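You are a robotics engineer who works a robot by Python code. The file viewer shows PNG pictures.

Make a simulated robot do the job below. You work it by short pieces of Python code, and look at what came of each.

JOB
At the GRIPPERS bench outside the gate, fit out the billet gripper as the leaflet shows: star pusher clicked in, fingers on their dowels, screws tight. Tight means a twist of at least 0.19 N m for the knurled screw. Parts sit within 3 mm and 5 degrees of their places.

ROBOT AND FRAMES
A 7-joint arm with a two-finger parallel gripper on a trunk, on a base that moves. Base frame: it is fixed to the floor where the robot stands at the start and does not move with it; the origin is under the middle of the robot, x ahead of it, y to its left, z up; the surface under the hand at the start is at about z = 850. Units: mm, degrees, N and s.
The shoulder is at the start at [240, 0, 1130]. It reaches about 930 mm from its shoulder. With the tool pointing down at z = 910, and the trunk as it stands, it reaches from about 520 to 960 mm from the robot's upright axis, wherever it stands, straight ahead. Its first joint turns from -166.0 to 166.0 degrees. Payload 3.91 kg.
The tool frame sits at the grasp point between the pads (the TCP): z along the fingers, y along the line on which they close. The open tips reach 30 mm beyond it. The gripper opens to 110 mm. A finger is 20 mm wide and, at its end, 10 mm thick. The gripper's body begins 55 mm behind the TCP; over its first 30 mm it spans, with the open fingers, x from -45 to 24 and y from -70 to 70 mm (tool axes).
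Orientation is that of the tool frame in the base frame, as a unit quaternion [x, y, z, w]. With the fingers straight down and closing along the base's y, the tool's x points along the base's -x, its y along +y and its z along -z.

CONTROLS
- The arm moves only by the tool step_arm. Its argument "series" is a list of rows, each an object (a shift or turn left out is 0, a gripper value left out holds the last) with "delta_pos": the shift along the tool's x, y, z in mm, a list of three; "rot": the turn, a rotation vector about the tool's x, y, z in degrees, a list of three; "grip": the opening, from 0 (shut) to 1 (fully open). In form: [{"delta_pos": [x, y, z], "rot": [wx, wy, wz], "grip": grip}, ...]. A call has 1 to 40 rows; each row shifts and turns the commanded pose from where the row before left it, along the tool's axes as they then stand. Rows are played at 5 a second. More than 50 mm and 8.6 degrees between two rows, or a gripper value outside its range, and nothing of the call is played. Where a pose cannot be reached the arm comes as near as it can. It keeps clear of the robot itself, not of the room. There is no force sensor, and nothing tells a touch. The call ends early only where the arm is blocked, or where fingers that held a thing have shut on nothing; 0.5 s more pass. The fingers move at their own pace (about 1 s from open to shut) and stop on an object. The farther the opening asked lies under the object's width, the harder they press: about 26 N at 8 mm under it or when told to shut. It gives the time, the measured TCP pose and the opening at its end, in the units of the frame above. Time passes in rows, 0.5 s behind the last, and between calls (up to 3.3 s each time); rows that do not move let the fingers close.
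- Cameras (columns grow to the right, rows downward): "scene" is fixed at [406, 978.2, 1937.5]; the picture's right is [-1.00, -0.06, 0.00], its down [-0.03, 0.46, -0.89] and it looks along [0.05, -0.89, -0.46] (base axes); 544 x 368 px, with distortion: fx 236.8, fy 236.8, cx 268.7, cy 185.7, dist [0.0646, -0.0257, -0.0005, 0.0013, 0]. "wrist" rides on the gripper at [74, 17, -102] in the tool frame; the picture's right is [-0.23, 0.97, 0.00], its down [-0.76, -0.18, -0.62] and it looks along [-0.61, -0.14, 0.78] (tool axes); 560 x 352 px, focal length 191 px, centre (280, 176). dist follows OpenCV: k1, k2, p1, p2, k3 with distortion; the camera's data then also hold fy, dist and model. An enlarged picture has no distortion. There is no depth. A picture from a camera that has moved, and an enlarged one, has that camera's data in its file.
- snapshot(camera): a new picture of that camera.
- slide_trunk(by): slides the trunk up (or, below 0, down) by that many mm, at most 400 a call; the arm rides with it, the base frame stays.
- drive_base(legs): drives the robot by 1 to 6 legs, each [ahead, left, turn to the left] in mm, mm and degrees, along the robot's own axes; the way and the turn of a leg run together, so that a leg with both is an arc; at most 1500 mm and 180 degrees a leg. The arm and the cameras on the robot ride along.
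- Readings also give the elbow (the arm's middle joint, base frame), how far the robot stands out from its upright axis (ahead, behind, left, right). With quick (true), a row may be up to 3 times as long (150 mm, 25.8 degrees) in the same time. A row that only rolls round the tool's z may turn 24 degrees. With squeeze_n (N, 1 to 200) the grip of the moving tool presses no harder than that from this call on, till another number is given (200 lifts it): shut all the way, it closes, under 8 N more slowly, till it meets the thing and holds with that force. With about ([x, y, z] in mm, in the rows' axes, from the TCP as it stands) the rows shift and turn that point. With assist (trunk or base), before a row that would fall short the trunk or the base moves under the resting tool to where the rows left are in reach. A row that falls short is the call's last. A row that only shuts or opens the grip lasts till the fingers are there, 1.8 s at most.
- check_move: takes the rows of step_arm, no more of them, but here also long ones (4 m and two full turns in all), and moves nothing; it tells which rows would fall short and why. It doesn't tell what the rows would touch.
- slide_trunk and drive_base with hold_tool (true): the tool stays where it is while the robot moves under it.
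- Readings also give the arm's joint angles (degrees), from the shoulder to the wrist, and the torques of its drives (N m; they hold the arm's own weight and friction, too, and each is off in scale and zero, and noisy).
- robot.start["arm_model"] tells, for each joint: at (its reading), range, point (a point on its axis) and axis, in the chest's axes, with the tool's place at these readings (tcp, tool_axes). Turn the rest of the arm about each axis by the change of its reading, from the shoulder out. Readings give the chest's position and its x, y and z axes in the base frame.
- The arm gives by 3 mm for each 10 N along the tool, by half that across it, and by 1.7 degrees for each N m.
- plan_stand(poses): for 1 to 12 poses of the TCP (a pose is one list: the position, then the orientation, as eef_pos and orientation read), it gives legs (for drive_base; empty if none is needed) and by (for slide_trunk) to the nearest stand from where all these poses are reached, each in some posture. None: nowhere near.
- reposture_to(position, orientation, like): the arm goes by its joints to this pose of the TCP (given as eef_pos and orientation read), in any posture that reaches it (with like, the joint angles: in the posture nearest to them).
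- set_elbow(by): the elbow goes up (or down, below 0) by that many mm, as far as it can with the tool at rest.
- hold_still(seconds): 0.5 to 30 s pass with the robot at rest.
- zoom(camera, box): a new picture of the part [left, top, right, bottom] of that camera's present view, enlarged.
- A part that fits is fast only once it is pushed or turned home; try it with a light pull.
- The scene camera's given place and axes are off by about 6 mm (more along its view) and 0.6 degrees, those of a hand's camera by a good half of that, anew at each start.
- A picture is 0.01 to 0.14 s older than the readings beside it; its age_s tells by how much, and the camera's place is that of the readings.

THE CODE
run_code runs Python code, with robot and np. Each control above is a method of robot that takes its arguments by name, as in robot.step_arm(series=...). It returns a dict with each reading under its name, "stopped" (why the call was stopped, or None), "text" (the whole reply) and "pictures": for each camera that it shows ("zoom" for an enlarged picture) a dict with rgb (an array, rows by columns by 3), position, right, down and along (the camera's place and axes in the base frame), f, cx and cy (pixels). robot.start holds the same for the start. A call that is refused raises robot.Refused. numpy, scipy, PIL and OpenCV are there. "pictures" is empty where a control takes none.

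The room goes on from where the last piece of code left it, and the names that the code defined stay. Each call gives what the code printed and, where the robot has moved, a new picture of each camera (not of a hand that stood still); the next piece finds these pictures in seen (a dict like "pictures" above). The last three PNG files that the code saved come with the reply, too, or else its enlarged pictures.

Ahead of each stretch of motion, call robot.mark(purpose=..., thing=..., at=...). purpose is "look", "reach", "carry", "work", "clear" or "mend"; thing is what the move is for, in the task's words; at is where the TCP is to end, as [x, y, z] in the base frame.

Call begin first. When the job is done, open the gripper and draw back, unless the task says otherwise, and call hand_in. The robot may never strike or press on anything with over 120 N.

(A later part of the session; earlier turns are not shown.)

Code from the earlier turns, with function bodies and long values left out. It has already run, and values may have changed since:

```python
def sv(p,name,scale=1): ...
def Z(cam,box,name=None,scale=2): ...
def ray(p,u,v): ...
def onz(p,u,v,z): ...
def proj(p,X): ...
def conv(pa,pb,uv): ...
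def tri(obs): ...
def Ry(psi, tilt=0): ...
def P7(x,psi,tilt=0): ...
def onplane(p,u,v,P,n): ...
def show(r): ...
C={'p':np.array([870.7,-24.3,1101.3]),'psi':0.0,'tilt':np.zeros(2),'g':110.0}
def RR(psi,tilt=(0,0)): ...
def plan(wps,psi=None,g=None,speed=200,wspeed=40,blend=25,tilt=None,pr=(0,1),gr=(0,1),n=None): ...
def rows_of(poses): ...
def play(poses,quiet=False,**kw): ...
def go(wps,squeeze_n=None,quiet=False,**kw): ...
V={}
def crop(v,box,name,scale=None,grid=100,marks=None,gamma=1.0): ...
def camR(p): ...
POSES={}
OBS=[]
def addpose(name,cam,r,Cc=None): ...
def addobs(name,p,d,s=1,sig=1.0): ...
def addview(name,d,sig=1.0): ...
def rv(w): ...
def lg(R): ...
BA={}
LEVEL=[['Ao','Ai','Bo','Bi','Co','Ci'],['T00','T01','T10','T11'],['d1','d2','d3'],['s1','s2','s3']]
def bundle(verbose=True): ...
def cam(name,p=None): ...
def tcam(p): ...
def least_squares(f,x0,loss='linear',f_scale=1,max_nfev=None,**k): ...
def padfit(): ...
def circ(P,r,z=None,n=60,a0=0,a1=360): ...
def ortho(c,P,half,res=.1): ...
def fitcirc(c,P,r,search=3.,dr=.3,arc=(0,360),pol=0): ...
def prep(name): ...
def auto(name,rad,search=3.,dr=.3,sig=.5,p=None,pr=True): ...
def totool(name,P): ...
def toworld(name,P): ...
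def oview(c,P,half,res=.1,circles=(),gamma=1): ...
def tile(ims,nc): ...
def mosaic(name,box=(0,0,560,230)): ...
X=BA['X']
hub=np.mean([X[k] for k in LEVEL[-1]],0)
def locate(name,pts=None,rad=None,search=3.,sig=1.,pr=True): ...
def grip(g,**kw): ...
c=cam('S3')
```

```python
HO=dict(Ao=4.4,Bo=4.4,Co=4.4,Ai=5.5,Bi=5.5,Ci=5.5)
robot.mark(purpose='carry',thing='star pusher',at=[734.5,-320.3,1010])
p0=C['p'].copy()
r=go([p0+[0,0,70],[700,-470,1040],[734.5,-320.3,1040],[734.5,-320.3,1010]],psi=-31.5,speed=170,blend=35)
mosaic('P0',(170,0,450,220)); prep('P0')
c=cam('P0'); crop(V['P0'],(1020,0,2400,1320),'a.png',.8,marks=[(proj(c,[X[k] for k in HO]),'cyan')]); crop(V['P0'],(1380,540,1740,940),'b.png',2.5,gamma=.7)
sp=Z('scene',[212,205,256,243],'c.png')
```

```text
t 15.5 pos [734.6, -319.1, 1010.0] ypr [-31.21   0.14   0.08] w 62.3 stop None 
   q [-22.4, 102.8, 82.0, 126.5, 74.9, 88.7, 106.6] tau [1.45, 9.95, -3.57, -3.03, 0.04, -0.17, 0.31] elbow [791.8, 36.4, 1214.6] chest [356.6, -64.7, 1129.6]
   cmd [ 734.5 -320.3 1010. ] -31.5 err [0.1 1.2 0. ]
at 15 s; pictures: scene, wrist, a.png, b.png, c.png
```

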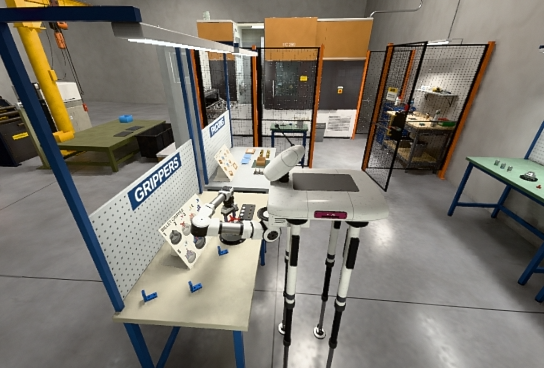

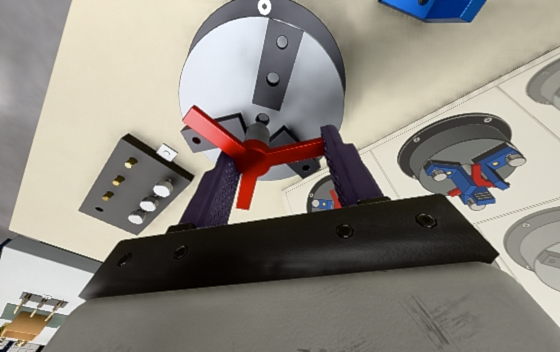

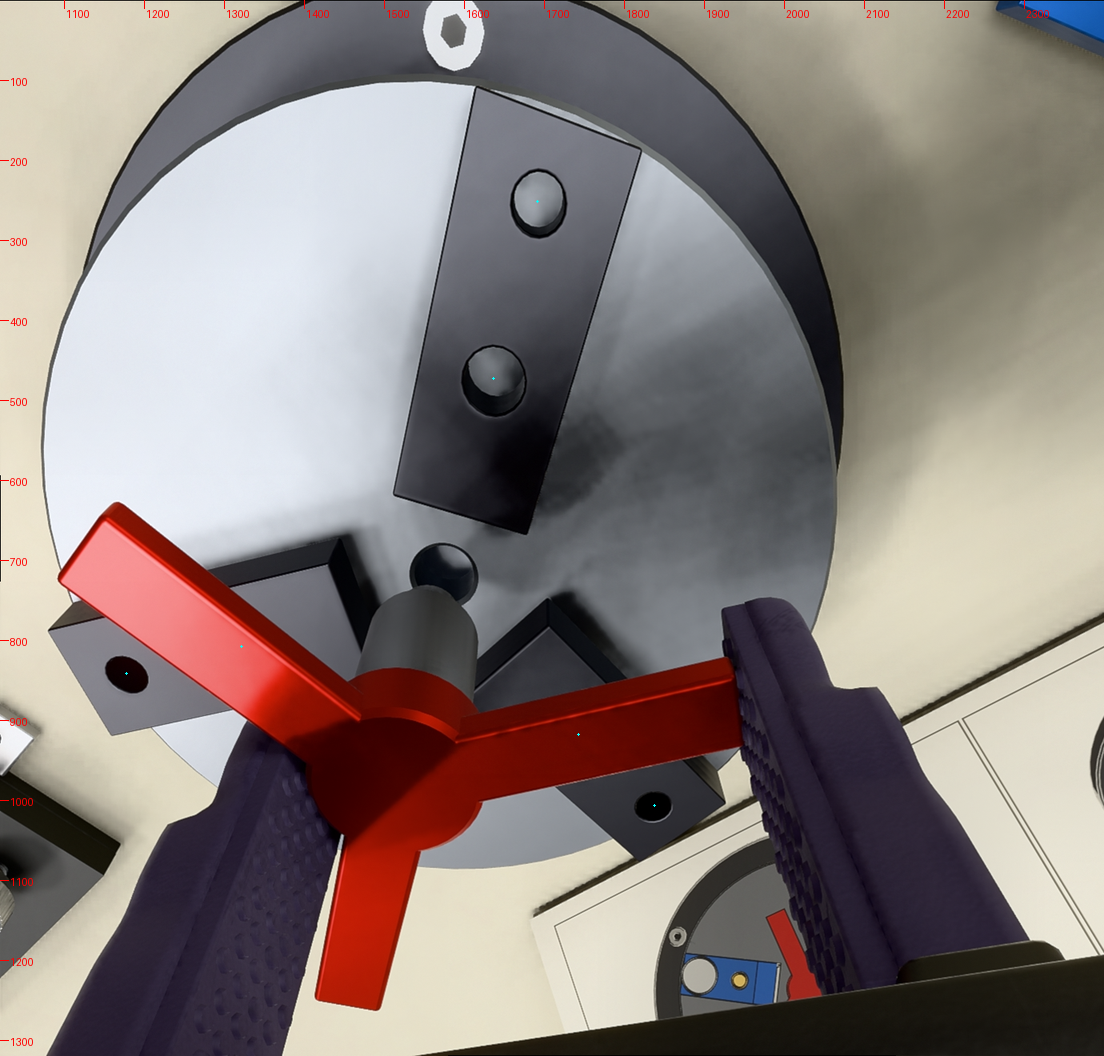

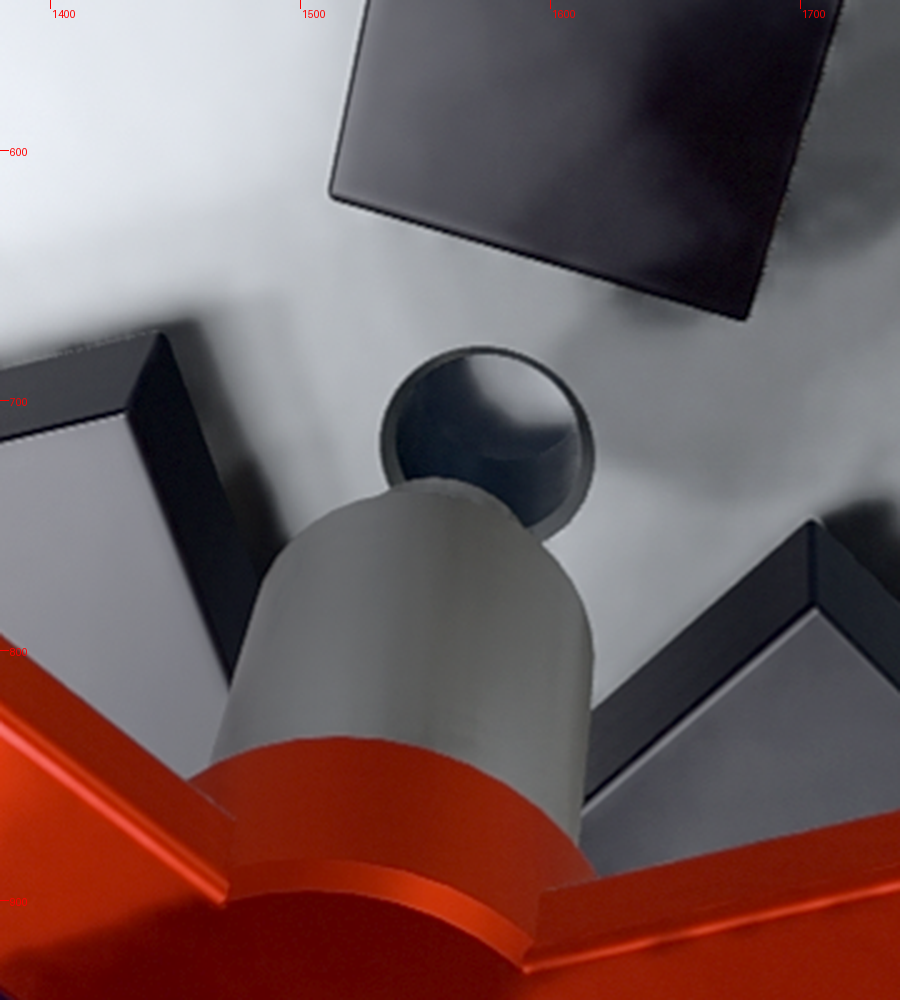

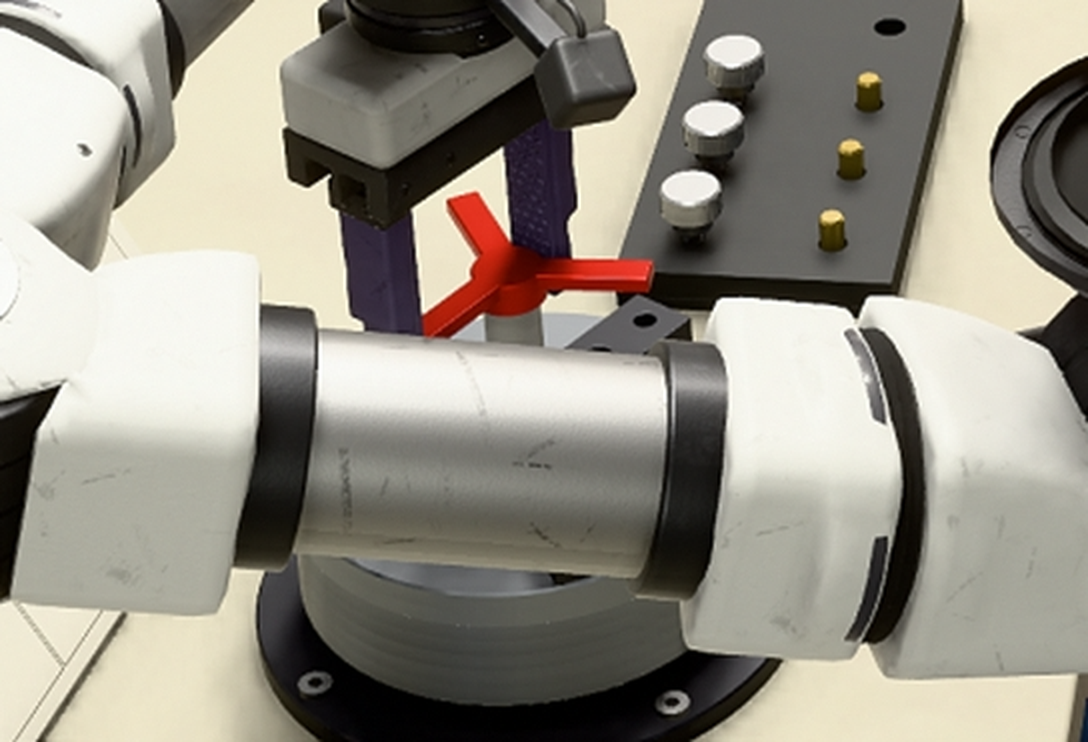

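```python
auto('P0',{k:HO[k] for k in ('Ao','Ai','Bo','Co')})
auto('B0',dict(Co=4.35,Ci=5.45),1,.1)
# jaw corners: 1,2 inner ; 3,4 outer
addobs('P0',V['P0'],dict(A1=(1512,618),A2=(1679,667.5),A3=(1822,186),A4=(1615,107),B2=(1431,704),B3=(1081,787),B4=(1160,919),C1=(1706,782),C4=(1926,1003)),1,1.5)
addobs('B0',V['B0'],dict(A1=(1716,434),A2=(1856,538),A3=(2165,100),B2=(1600,499),B1=(1597,670),B3=(1184,474),B4=(1217,649),C1=(1838,664),C4=(1956,945),C2=(1696,734),C3=(1832,996)),1,1.5)
ctr=np.mean([X[k] for k in HO],0); BA['X']['H']=ctr-[0,0,14]
for n in ('B0','P0'): auto(n,dict(H=7.5),2,.5)
LEVEL[0]=list(HO)+['A1','A2','A3','B2','B3','B4','C1','C4']
bundle(); X=BA['X']
ctr=np.mean([X[k] for k in HO],0); print('ctr',ctr,[(k,round(np.linalg.norm(X[k]-ctr),2),round(np.degrees(np.arctan2(*(X[k]-ctr)[[1,0]])),2)) for k in HO])
AK=['a0l','a0r','a1l','a1r','a2l','a2r']; hub=np.mean([X[k] for k in AK],0); SM=np.array([X[k]-hub for k in AK]); Hs=hub[2]-X['T00'][2]
print('sleeve S1',fitcirc(cam('S1'),hub-[0,0,Hs],10,1.5,.3,arc=(50,200)),hub)
c=cam('P0'); uv=np.array([(1940,846),(1950,932),(1494,1263),(1414,1250),(1091,724),(1152,650)])
h0=toworld('P0',[0,-18.3,13.7])
s=least_squares(lambda x:np.r_[(proj(c,h0+x[:3]+SM@rv(x[3:]).T)-uv).ravel()/1.5,x[3:5]/1],np.zeros(6)); h=h0+s.x[:3]; Rs=rv(s.x[3:]); print('hub',h,'rot',s.x[3:],s.fun)
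sl=fitcirc(c,h-[0,0,Hs],10,1.5,.01,arc=(50,200)); print('sleeve',sl,h+Rs@[0,0,-Hs])
crop(V['P0'],(1440,640,1680,880),'b.png',4,gamma=.7,marks=[(proj(c,circ(sl[0],10)),'cyan'),(proj(c,circ(X['H'],7.5)),'cyan'),(proj(c,circ(sl[0]-[0,0,12],6)),'yellow')])
```

```text
P0 Ao [ 0.32 -0.13] 4.36 0.7
P0 Ai [ 0.3  -0.16] 5.57 0.62
P0 Bo [ 0.11 -0.33] 4.25 0.65
P0 Co [ 0.05 -0.33] 4.05 0.54
B0 Co [-0.34 -0.02] 4.25 0.5
B0 Ci [ 0.18 -0.08] 5.4 0.49
B0 H [ 0.11 -0.01] 7.25 0.49
P0 H [ 0.27 -0.3 ] 7.21 0.45
rms 0.45 worst [(('W0', 'F2tb+'), np.float64(1.3)), (('S0', 's2'), np.float64(1.3)), (('B0', 'a0l'), np.float64(1.2)), (('B0', 'a1r'), np.float64(1.1))]
mount [ 69.96  18.07 -95.06] [ 0.3  -0.03 -0.03] sd [0.3  0.2  0.3  0.07 0.12 0.08] scene [-7.22 -3.86 -2.45 -0.15  0.08  0.07] G [ 0.01  0.74 -0.23  0.04 -0.01  0.04]
W0 true-read [-1.27 -0.18 -0.01] cam [0.35 0.66 0.46]
W1 true-read [ 0.15 -0.33  0.06] cam [-0.24  0.1   0.05] true-cmd [-0.15  0.37 -0.64] [ 0.07 -0.01  0.07]
B0 true-read [ 0.89  0.1  -0.13] cam [0.46 0.07 0.2 ] true-cmd [2.19 1.1  0.37] [ 0.18 -0.14  0.35]
S0 true-read [-0.78  0.64 -0.44] cam [0.01 0.61 0.75] true-cmd [1.32 0.04 0.26] [0.31 0.23 0.21]
S1 true-read [1.01 0.43 0.24] cam [ 0.19 -0.1  -0.17] true-cmd [-0.89  1.53 -0.96] [-0.11 -0.32  0.23]
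S2 true-read [-0.07 -0.67 -0.4 ] cam [-0.17 -0.41 -0.04] true-cmd [ 0.23  0.98 -0.9 ] [-0.08 -0.28  0.18]
S3 true-read [-0.02 -0.71 -0.42] cam [-0.13 -0.42  0.02] true-cmd [ 0.08  0.94 -0.92] [-0.09 -0.28  0.17]
P0 true-read [-0.08 -1.03 -0.95] cam [-0.26  1.18  0.93] true-cmd [ 0.02  0.17 -0.95] [0.11 0.09 0.19]
{'br': [672.2, -503.2, 854.2], 'F2oh': [827.3, 94.8, 859.9], 'F2ih': [847.4, 111.2, 860.3], 'F2ft-': [827.1, 78.1, 860.2], 'F2ft+': [811.0, 97.8, 860.1], 'F2fb+': [811.1, 97.7, 848.5], 'F2tf-': [872.0, 114.9, 907.6], 'F2tb-': [863.5, 108.1, 907.6], 'F2tb+': [847.5, 127.6, 907.4], 'F2tf+': [856.1, 134.4, 907.8], 'Ao': [692.7, -275.7, 932.0], 'Ai': [705.2, -298.5, 932.0], 'Bo': [690.5, -393.6, 932.0], 'Bi': [703.9, -371.3, 932.0], 'Co': [793.9, -336.6, 932.0], 'Ci': [767.9, -336.1, 932.0], 's1': [699.8, -539.6, 890.8], 's2': [698.9, -589.5, 890.9], 's3': [697.9, -639.2, 890.9], 'd1': [643.9, -538.4, 879.8], 'd2': [643.1, -588.3, 879.8], 'd3': [642.1, -638.2, 879.8], 'T00': [617.6, -513.0, 866.5], 'T01': [613.5, -732.2, 866.5], 'T11': [722.9, -734.2, 866.5], 'T10': [727.2, -515.1, 866.5], 'a0r': [671.0, -658.4, 912.5], 'a1l': [669.5, -738.2, 912.5], 'a1r': [659.7, -743.8, 912.5], 'a2l': [591.3, -702.3, 912.5], 'a2r': [591.7, -691.0, 912.5], 'a0l': [661.7, -652.7, 912.5], 'A1': [705.5, -325.3, 932.0], 'A2': [727.9, -312.9, 932.0], 'A3': [698.5, -260.1, 932.0], 'B2': [705.2, -344.2, 932.0], 'B3': [674.0, -396.1, 932.0], 'B4': [695.8, -409.4, 932.0], 'C1': [744.2, -322.8, 932.0], 'C4': [804.3, -324.0, 932.0], 'H': [725.7, -335.3, 918.3]}
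ctr [ 725.68 -335.32  931.99] [('Ao', np.float64(68.12), np.float64(118.99)), ('Bo', np.float64(68.12), np.float64(-121.11)), ('Co', np.float64(68.21), np.float64(-1.11)), ('Ai', np.float64(42.11), np.float64(119.02)), ('Bi', np.float64(42.04), np.float64(-121.18)), ('Ci', np.float64(42.21), np.float64(-1.09))]
sleeve S1 (array([ 641.02, -697.84,  866.52]), np.float64(9.822804975378801), np.float64(0.4390979354047779)) [ 640.82 -697.73  912.52]
hub [ 724.88 -335.79  995.58] rot [0.42 0.93 1.4 ] [-0.49  0.62  0.15 -0.31 -0.04  0.07  0.34  0.09  0.29  1.41 -0.17 -1.75  0.42  0.93]
sleeve (array([ 724.37, -335.89,  949.58]), np.float64(10.023859778802201), np.float64(0.3331346233261743)) [ 724.13 -335.46  949.59]
at 15 s; pictures: b.png
```

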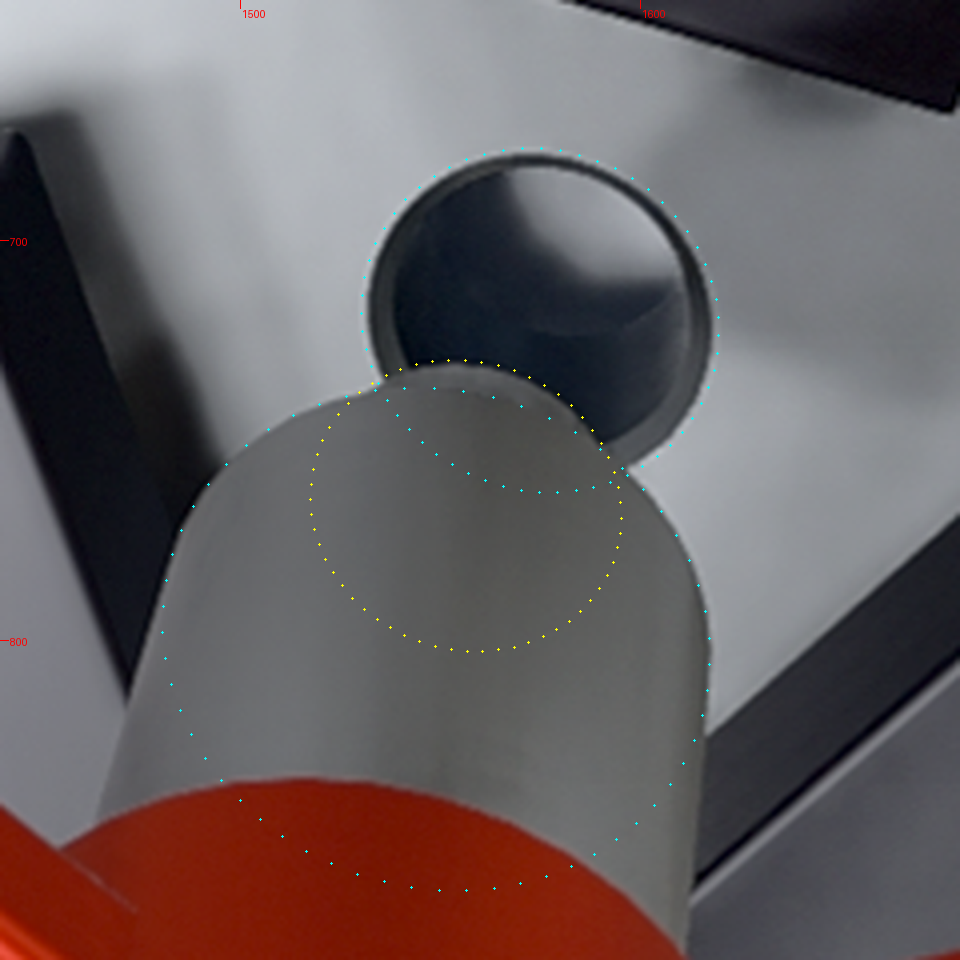

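```python
slT=totool('P0',sl[0]); hT=totool('P0',h); pinT=slT+(slT-hT)*14/46
r=go([C['p']+[1.2,.5,-14]],psi=-32.7,tilt=(-.1,-.5),n=4)
mosaic('P1',(175,20,330,180)); locate('P1',rad={k:HO[k] for k in ('Ao','Ai','Bo','Co')})
print('pin-hole',toworld('P1',pinT)-X['H'],'hub',toworld('P1',hT)-X['H'])
c=cam('P1'); crop(V['P1'],(1440,640,1680,880),'b.png',3,gamma=.7,marks=[(proj(c,circ(toworld('P1',slT),10)),'cyan'),(proj(c,circ(X['H'],7.25)),'cyan')])
```

```text
t 16.5 pos [736.1, -320.3, 995.4] ypr [-32.63  -0.27   0.32] w 62.3 stop None 
   q [-22.3, 101.9, 83.9, 127.1, 77.2, 87.7, 107.6] tau [1.64, 10.08, -3.6, -2.95, 0.18, 0.0, 0.36] elbow [797.2, 38.4, 1205.2] chest [356.7, -64.7, 1129.6]
   cmd [ 735.7 -319.8  996. ] -32.7 err [ 0.4 -0.5 -0.6]
P1 Ao [ 0.82 -0.22] 4.35 0.7
P1 Ai [ 0.81 -0.21] 5.56 0.65
P1 Bo [ 0.91 -0.14] 4.25 0.66
P1 Co [ 0.94 -0.16] 4.0 0.58
P1 true [ 736.06 -320.34  994.83] true-cmd [ 0.36 -0.54 -1.17] [ 0.17  0.11 -0.01] true-camread [-1.54  0.66  0.93] [ 0.01  0.07 -0.04] res {'Ao': 0.3, 'Ai': 0.3, 'Bo': 0.5, 'Co': 0.3}
pin-hole [ 0.29 -0.66  2.98] hub [ 0.47 -0.51 62.98]
at 17 s; pictures: scene, wrist, b.png
```

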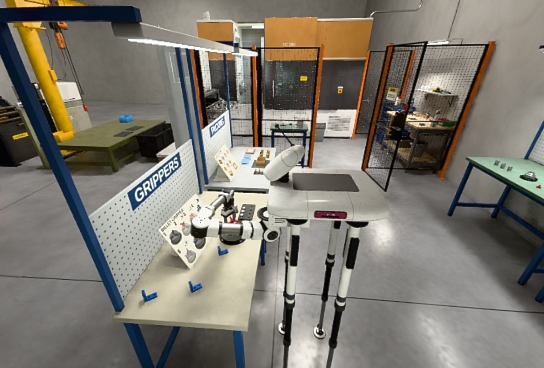

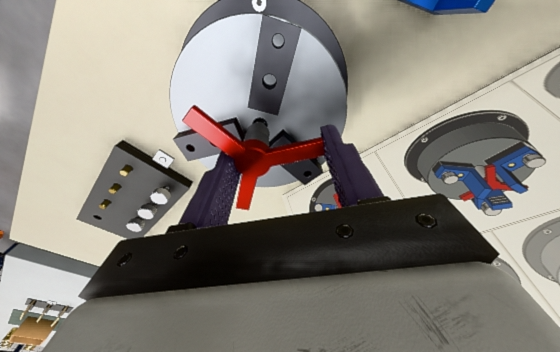

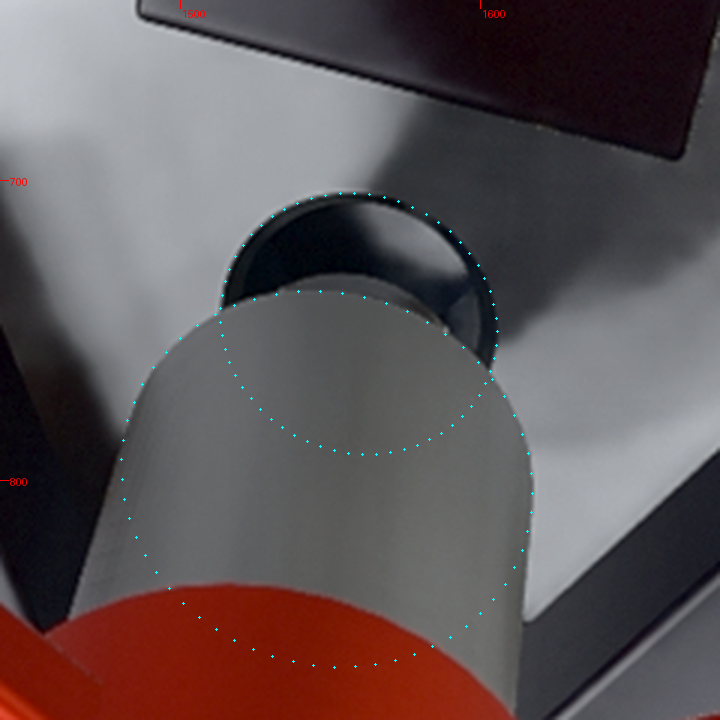

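```python
p0=C['p'].copy()
robot.mark(purpose='work',thing='star pusher',at=(p0+[-.25,.5,-18]).tolist())
r=go([p0+[-.25,.5,-2],p0+[-.25,.5,-18]],n=7)
mosaic('P2',(175,20,330,220)); locate('P2',rad={k:HO[k] for k in ('Ao','Ai','Bo','Co')},pr=False)
print('sleeve-hole',toworld('P2',slT)-X['H'])
tipT=totool('P0',h+SM@Rs.T)
def starpic(n):
    c=cam(n); crop(V[n],(1060,560,2000,1320),'b.png',1.2,gamma=.7,marks=[(proj(c,circ(toworld(n,slT),10)),'cyan'),(proj(c,toworld(n,tipT)),'cyan'),(proj(c,circ(X['H'],10)),'yellow')])
starpic('P2')
```

```text
t 18.2 pos [735.4, -319.7, 978.8] ypr [-32.63  -0.41   0.24] w 62.3 stop None 
   q [-22.3, 100.9, 85.9, 127.8, 79.4, 86.5, 107.2] tau [1.2, 9.76, -3.39, -2.41, 0.03, -0.14, 0.35] elbow [797.1, 37.7, 1201.0] chest [356.5, -64.6, 1129.7]
   cmd [ 735.45 -319.3   978.  ] -32.7 err [-0.05 -0.4   0.8 ]
P2 true [ 735.47 -319.62  979.32] true-cmd [ 0.02 -0.32  1.32] [ 0.02 -0.01 -0.02] true-camread [0.15 0.95 0.26] [0.03 0.02 0.06] res {'Ao': 0.2, 'Ai': 0.3, 'Bo': 0.5, 'Co': 0.2}
sleeve-hole [-0.13 -0.05  1.49]
at 18 s; pictures: scene, wrist, b.png
```

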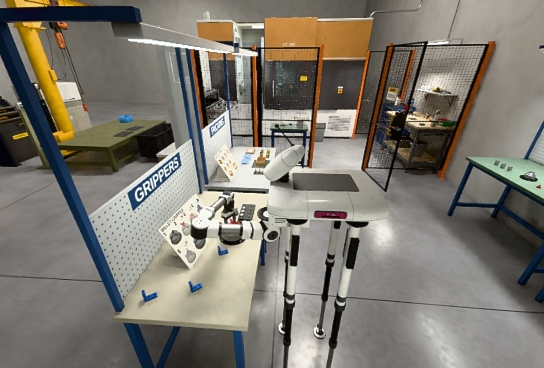

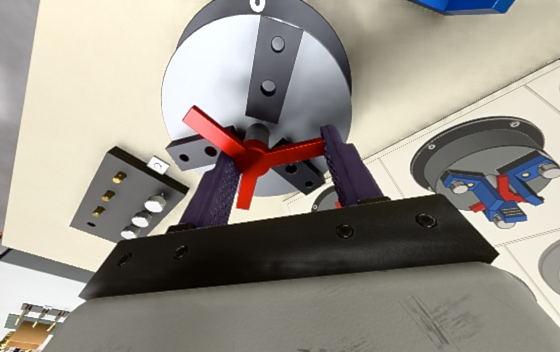

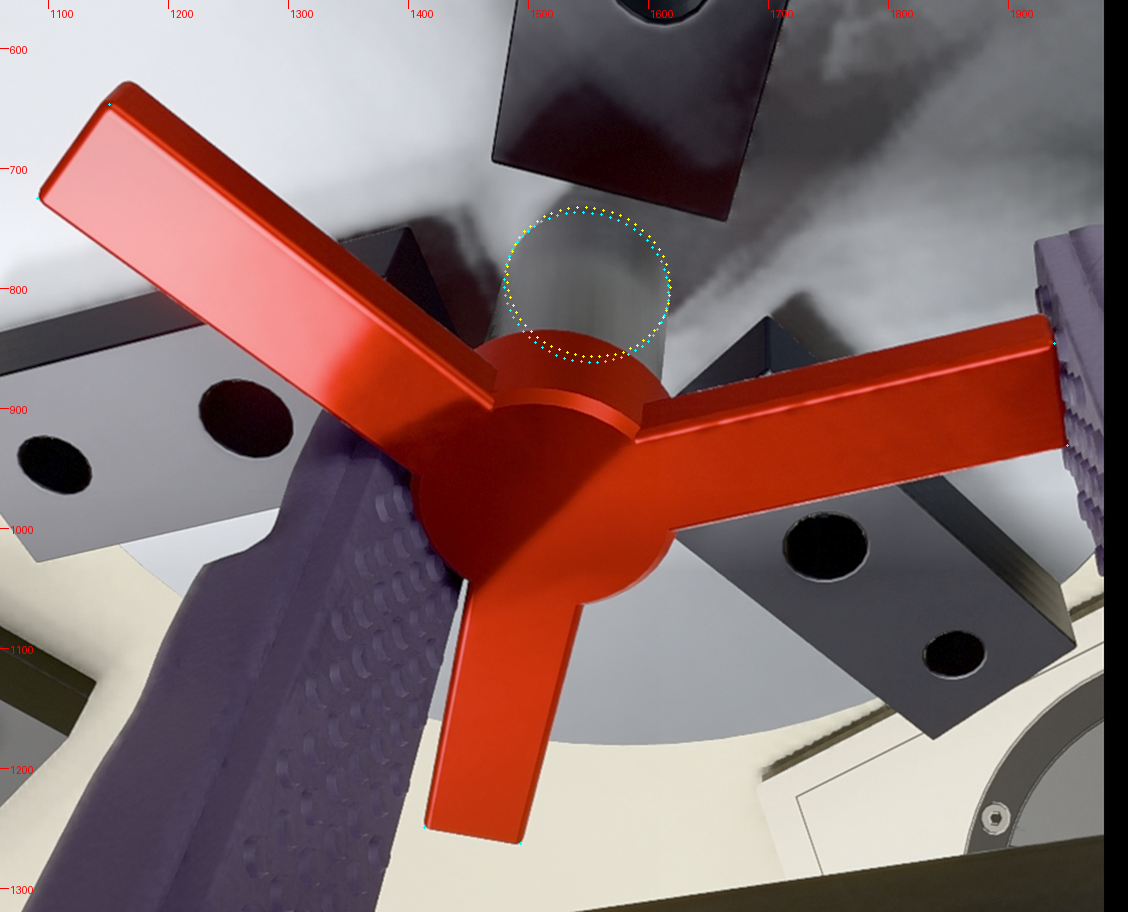

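```python
r=go([C['p']+[0,0,-5.5]],n=4)
mosaic('P3',(175,20,330,220)); locate('P3',rad=HO,pr=False)
print('sleeve-hole',toworld('P3',slT)-X['H']); starpic('P3')
```

```text
t 19.2 pos [735.6, -318.9, 978.7] ypr [-32.63  -0.44   0.13] w 62.4 stop None 
   q [-22.3, 100.8, 86.1, 127.8, 79.6, 86.3, 107.3] tau [1.27, 8.26, -0.06, -2.6, 0.84, -0.15, 0.33] elbow [796.9, 35.7, 1200.8] chest [355.5, -65.7, 1128.9]
   cmd [ 735.45 -319.3   972.5 ] -32.7 err [0.15 0.4  6.2 ]
P3 true [ 735.37 -319.29  978.16] true-cmd [-0.08  0.01  5.66] [-0.12  0.01 -0.02] true-camread [0.69 0.53 0.69] [ 0.04 -0.04  0.05] res {'Ao': 0.1, 'Bo': 0.6, 'Co': 0.1, 'Ai': 0.2, 'Bi': 0.4, 'Ci': 0.5}
sleeve-hole [-0.26  0.13  0.37]
at 19 s; pictures: scene, wrist, b.png
```

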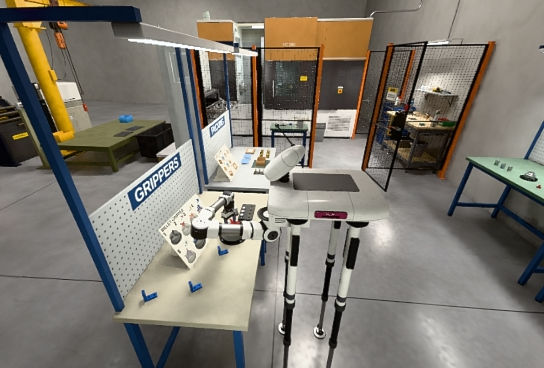

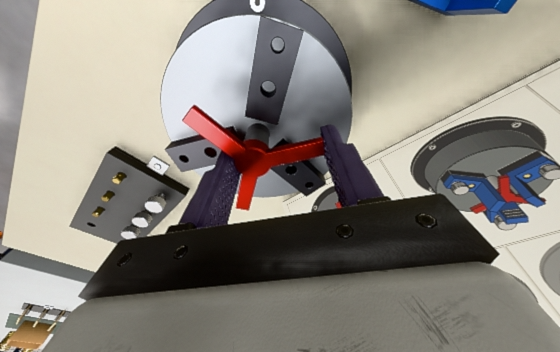

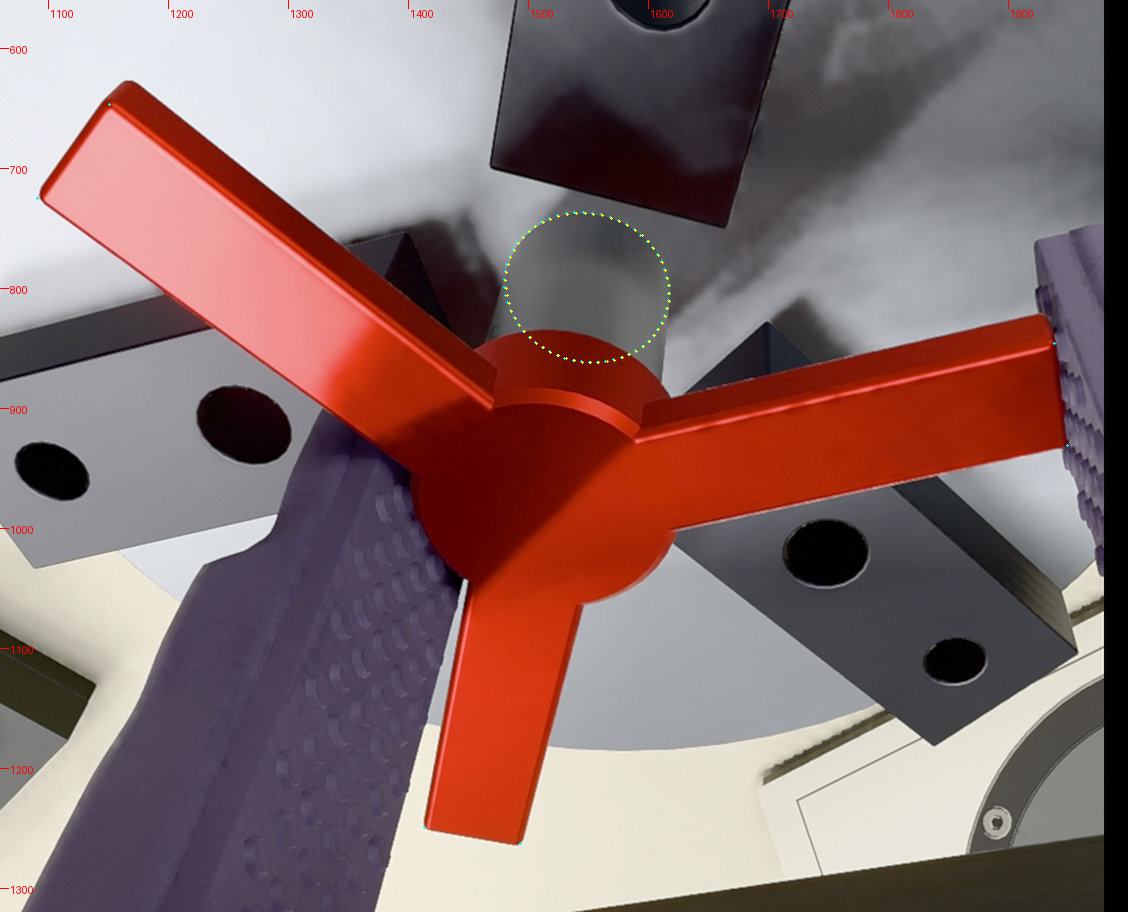

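```python
r=go([C['p']+[0,0,-3]],n=2)
mosaic('P4',(175,20,330,220)); locate('P4',rad=HO,pr=False)
print('sleeve-hole',toworld('P4',slT)-X['H'])
robot.mark(purpose='work',thing='star pusher',at=[735.45,-319.3,981])
r=go([[735.45,-319.3,981]],n=4)
mosaic('P5',(175,20,330,220)); locate('P5',rad=HO,pr=False)
print('sleeve-hole',toworld('P5',slT)-X['H']); starpic('P5')
```

```text
t 19.9 pos [735.6, -318.9, 978.6] ypr [-32.77  -0.72  -0.03] w 62.4 stop None 
   q [-22.3, 100.7, 86.2, 127.7, 79.7, 86.3, 107.4] tau [1.73, 7.28, 1.1, -3.47, 1.56, -0.65, 0.4] elbow [796.0, 35.7, 1198.8] chest [355.1, -65.3, 1128.9]
   cmd [ 735.45 -319.3   969.5 ] -32.7 err [0.15 0.4  9.1 ]
P4 true [ 735.38 -319.24  978.11] true-cmd [-0.07  0.06  8.61] [-0.23 -0.02 -0.02] true-camread [0.66 0.67 0.61] [ 0.01 -0.07  0.06] res {'Ao': 0.3, 'Bo': 0.9, 'Co': 1.5, 'Ai': 0.6, 'Bi': 0.4, 'Ci': 0.5}
sleeve-hole [-0.22  0.07  0.34]
t 20.9 pos [735.6, -318.9, 978.7] ypr [-32.77  -0.47   0.02] w 62.4 stop None 
   q [-22.4, 100.9, 85.9, 127.9, 79.3, 86.4, 107.3] tau [0.55, 11.79, -5.24, -3.88, 0.59, 0.35, 0.39] elbow [796.3, 40.7, 1197.5] chest [357.0, -65.8, 1128.9]
   cmd [ 735.45 -319.3   981.  ] -32.7 err [ 0.15  0.4  -2.3 ]
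P5 true [ 735.42 -319.28  978.12] true-cmd [-0.03  0.02 -2.88] [-0.14  0.13 -0.05] true-camread [-0.31  0.01  0.04] [ 0.03 -0.03  0.03] res {'Ao': 0.5, 'Bo': 0.4, 'Co': 0.9, 'Ai': 0.5, 'Bi': 0.7, 'Ci': 1.9}
sleeve-hole [-0.34  0.12  0.36]
at 21 s; pictures: scene, wrist, b.png
```

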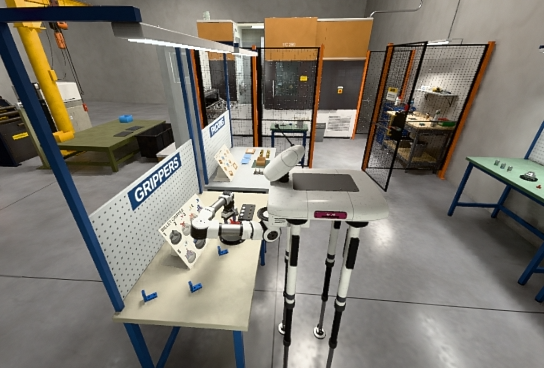

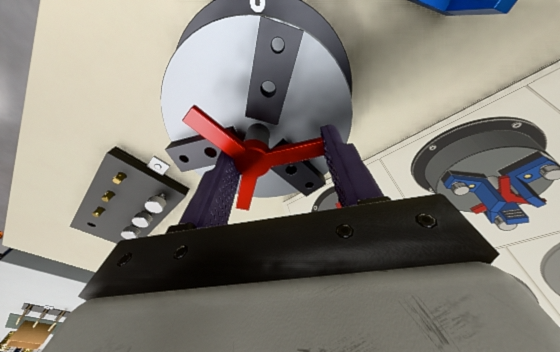

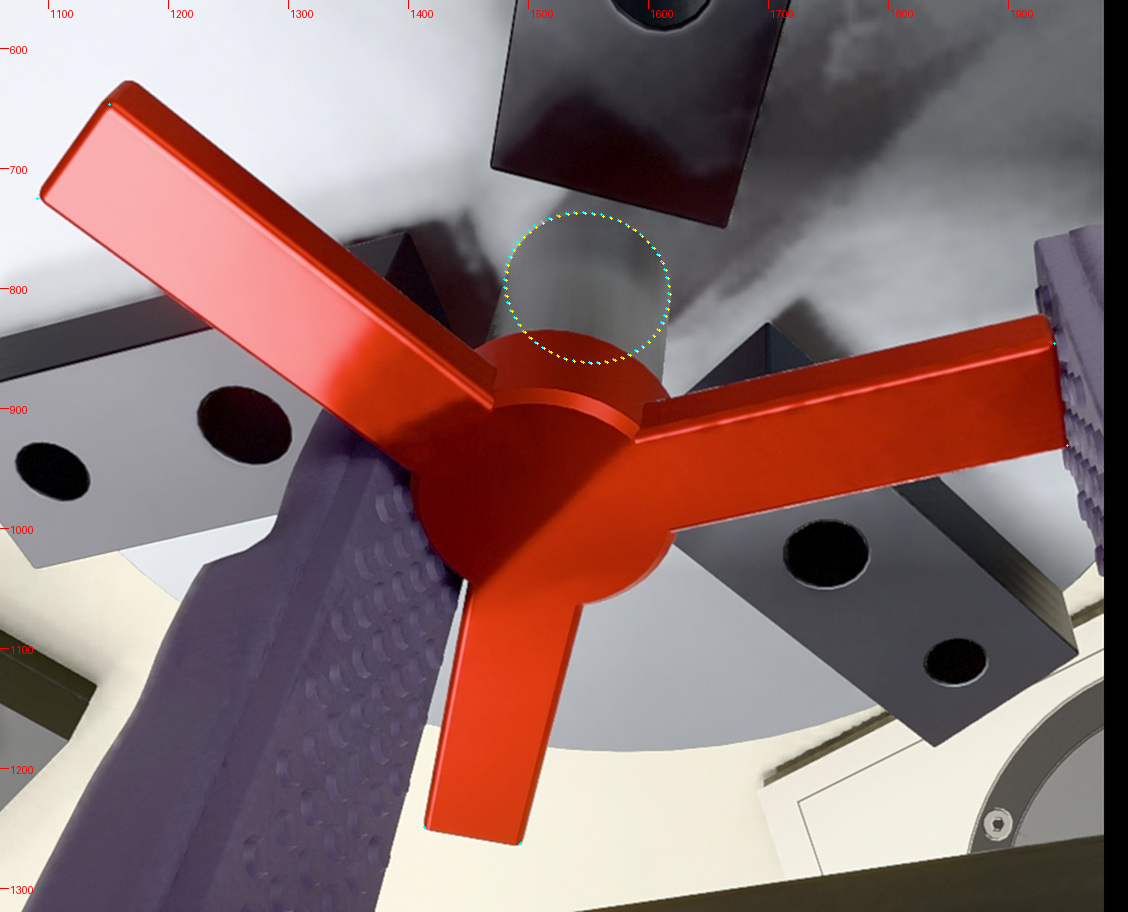

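```python
robot.mark(purpose='clear',thing='star pusher',at=[735.4,-319.3,1025])
grip(74,quiet=True)
d=X['d1']; tgt=np.array([d[0],d[1]-.4,d[2]+21.3])
ps=plan([[735.4,-319.3,1030],[665,-470,1020],tgt+[0,0,70],tgt+[0,0,16]],psi=-33,tilt=(0,0),g=24,gr=(.3,1),speed=170,blend=20)
robot.mark(purpose='reach',thing='dowel',at=tgt.tolist())
r=play(ps)
mosaic('D1a',(130,60,400,200)); prep('D1a'); c=cam('D1a')
crop(V['D1a'],V['D1a']['box'],'a.png',.75,marks=[(proj(c,[X[k] for k in ('d1','d2','d3','s1','s2','s3','T00','T10')]),'cyan')])
```

```text
t 25.0 pos [645.0, -539.5, 916.7] ypr [-32.63   0.17   0.19] w 23.6 stop None 
   q [18.3, 98.0, 97.5, 101.3, 83.3, 81.2, 94.2] tau [0.76, 13.02, -4.15, -2.03, 0.12, -0.19, 0.37] elbow [784.9, -210.1, 1176.4] chest [356.9, -65.6, 1129.3]
   cmd [ 643.91 -538.8   917.12] -33.0 err [ 1.09 -0.7  -0.42]
at 25 s; pictures: scene, wrist, a.png
```

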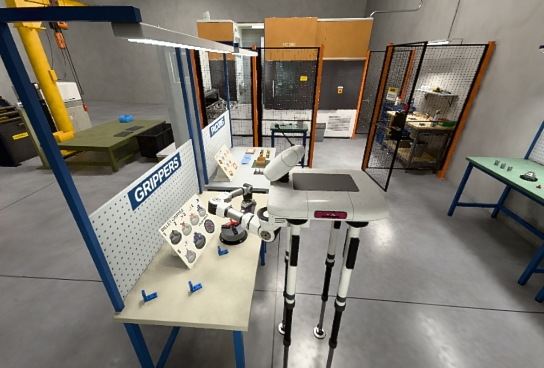

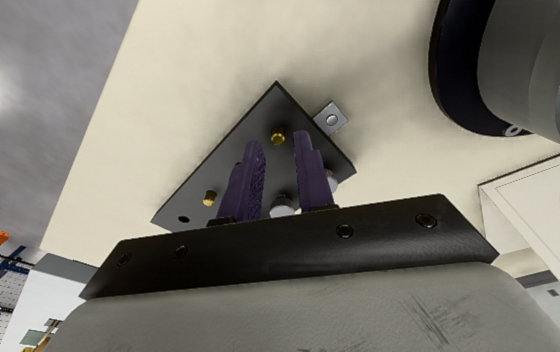

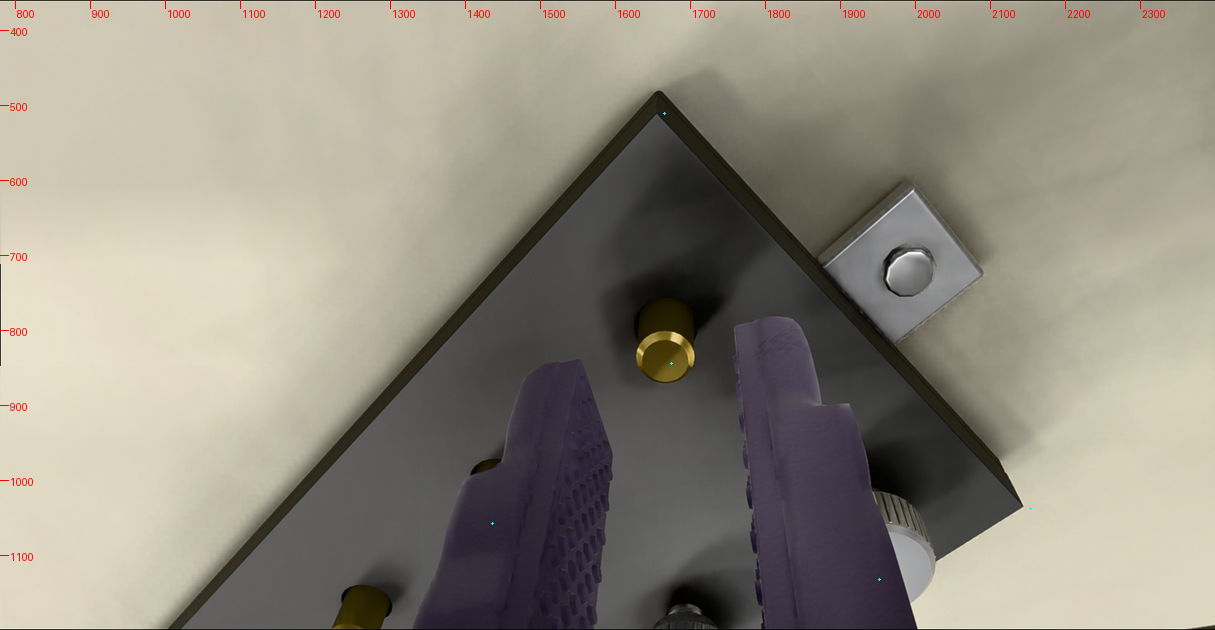

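```python
p,R=locate('D1a',pts=dict(T00=(780+657/.75,360+113/.75),T10=(780+1023/.75,360+506/.75)),rad=dict(d1=4),sig=1.5)
print(totool('D1a',X['d1']))
dl=X['d1']-toworld('D1a',[0,0,21.0]); print(dl)
r=go([C['p']+dl],n=3,g=18)
mosaic('D1b',(195,75,375,215)); locate('D1b',rad=dict(d1=4)); print(totool('D1b',X['d1']))
c=cam('D1b'); crop(V['D1b'],V['D1b']['box'],'a.png',1,marks=[(proj(c,[X[k] for k in ('d1','d2','d3','s1','s2','s3','T00','T10')]),'cyan')])
```

```text
D1a d1 [-1.18 -0.56] 3.93 0.41
D1a true [ 645.5  -539.08  917.15] true-cmd [ 1.59 -0.28  0.03] [0.25 0.05 0.34] true-camread [0.63 1.25 0.73] [ 0.05 -0.08  0.05] res {'T00': 0.9, 'T10': 0.9, 'd1': 0.3}
[ 1.59 -0.41 37.33]
[ -1.57   0.58 -16.33]
t 26.0 pos [643.1, -538.7, 900.5] ypr [-32.63   0.17   0.19] w 17.8 stop None 
   q [18.7, 96.8, 99.1, 101.4, 84.8, 79.9, 93.7] tau [1.33, 12.94, -4.12, -1.99, 0.18, -0.19, 0.31] elbow [786.2, -209.4, 1165.1] chest [356.8, -65.5, 1129.3]
   cmd [ 642.34 -538.22  900.79] -33.0 err [ 0.76 -0.48 -0.29]
D1b d1 [-1.09  0.37] 3.95 0.37
D1b true [ 643.47 -538.81  899.84] true-cmd [ 1.13 -0.6  -0.95] [0.29 0.01 0.3 ] true-camread [ 1.17 -0.22  0.92] [-0.04 -0.05  0.03] res {'d1': 0.2}
[-0.21  0.5  20.02]
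at 26 s; pictures: scene, wrist, a.png
```

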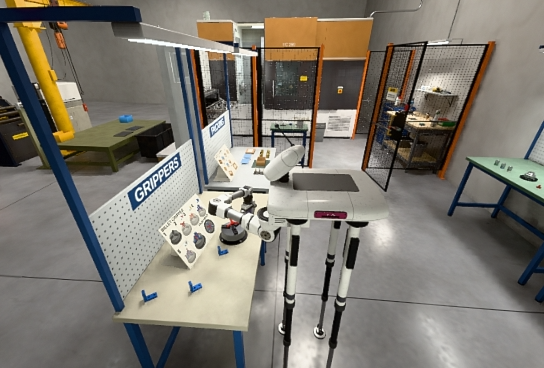

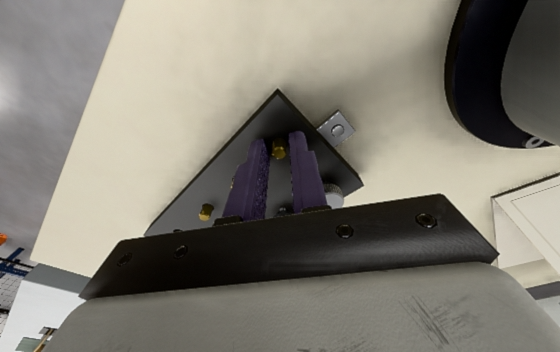

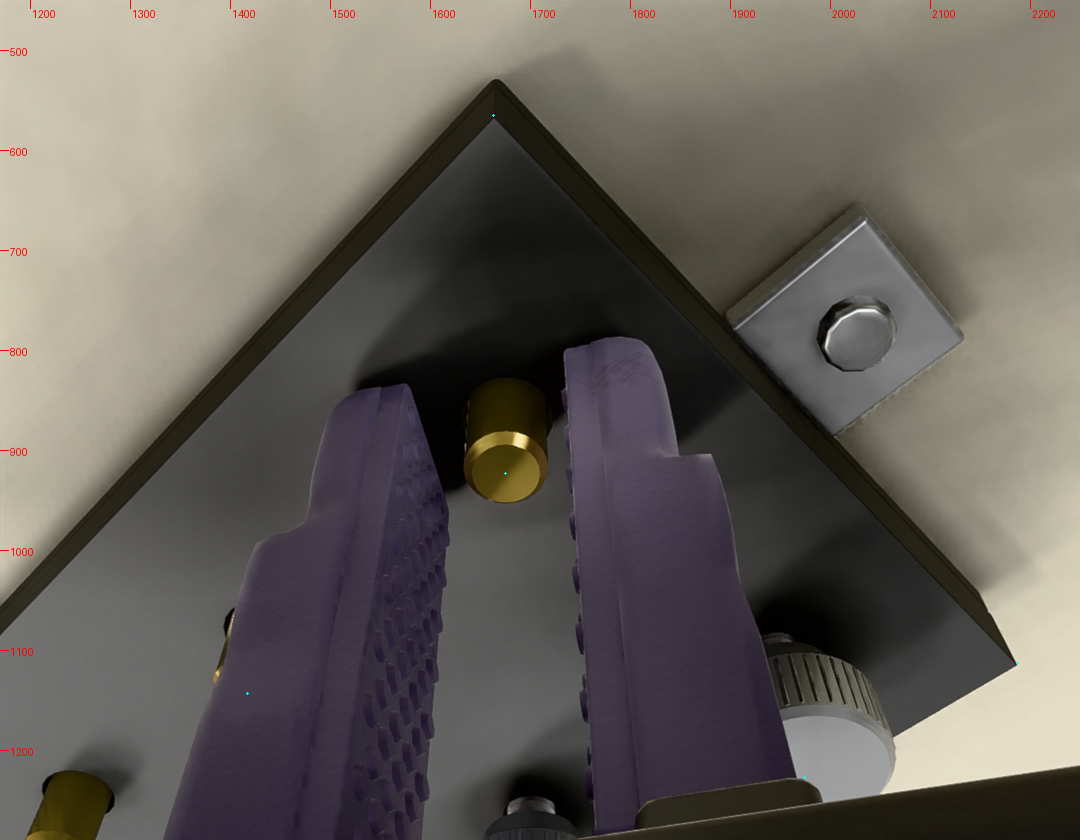

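```python
addobs('D1b',V['D1b'],dict(T00=(1663,568),T10=(2186,1113)),1,1.2)
r=grip(0)
mosaic('D1c',(235,115,325,172))
h=X['Ai']; tgt=np.array([h[0]-.5,h[1],990])
robot.mark(purpose='carry',thing='dowel',at=tgt.tolist())
p0=C['p'].copy()
r=go([p0+[0,0,75],[675,-420,1040],[tgt[0],tgt[1],1040],tgt],speed=170,blend=28)
mosaic('D1d',(130,60,400,215)); prep('D1d'); c=cam('D1d')
crop(V['D1d'],V['D1d']['box'],'a.png',.75,marks=[(proj(c,[X[k] for k in HO]),'cyan')])
tile([np.array(crop(V[n],(1570,700,1790,980),None,2.7,grid=50,gamma=.7)) for n in ('D1c','D1d')],2).save('b.png')
```

```text
t 26.8 pos [643.0, -538.7, 900.5] ypr [-32.63   0.17   0.19] w 8.6 stop None 
   q [18.7, 96.8, 99.1, 101.4, 84.8, 79.9, 93.7] tau [1.3, 13.2, -4.17, -2.09, 0.08, -0.09, 0.32] elbow [786.2, -209.4, 1165.1] chest [356.9, -65.5, 1129.3]
   cmd [ 642.34 -538.22  900.79] -33.0 err [ 0.66 -0.48 -0.29]
t 30.2 pos [706.7, -296.8, 991.6] ypr [-32.63   0.17   0.19] w 8.7 stop None 
   q [-25.0, 101.4, 82.9, 133.6, 76.7, 87.4, 103.8] tau [1.62, 9.28, -3.03, -3.03, 0.09, -0.13, 0.35] elbow [787.5, 54.7, 1203.2] chest [357.5, -65.7, 1130.2]
   cmd [ 704.75 -298.49  990.  ] -33.0 err [1.95 1.69 1.6 ]
at 30 s; pictures: scene, wrist, a.png, b.png
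```

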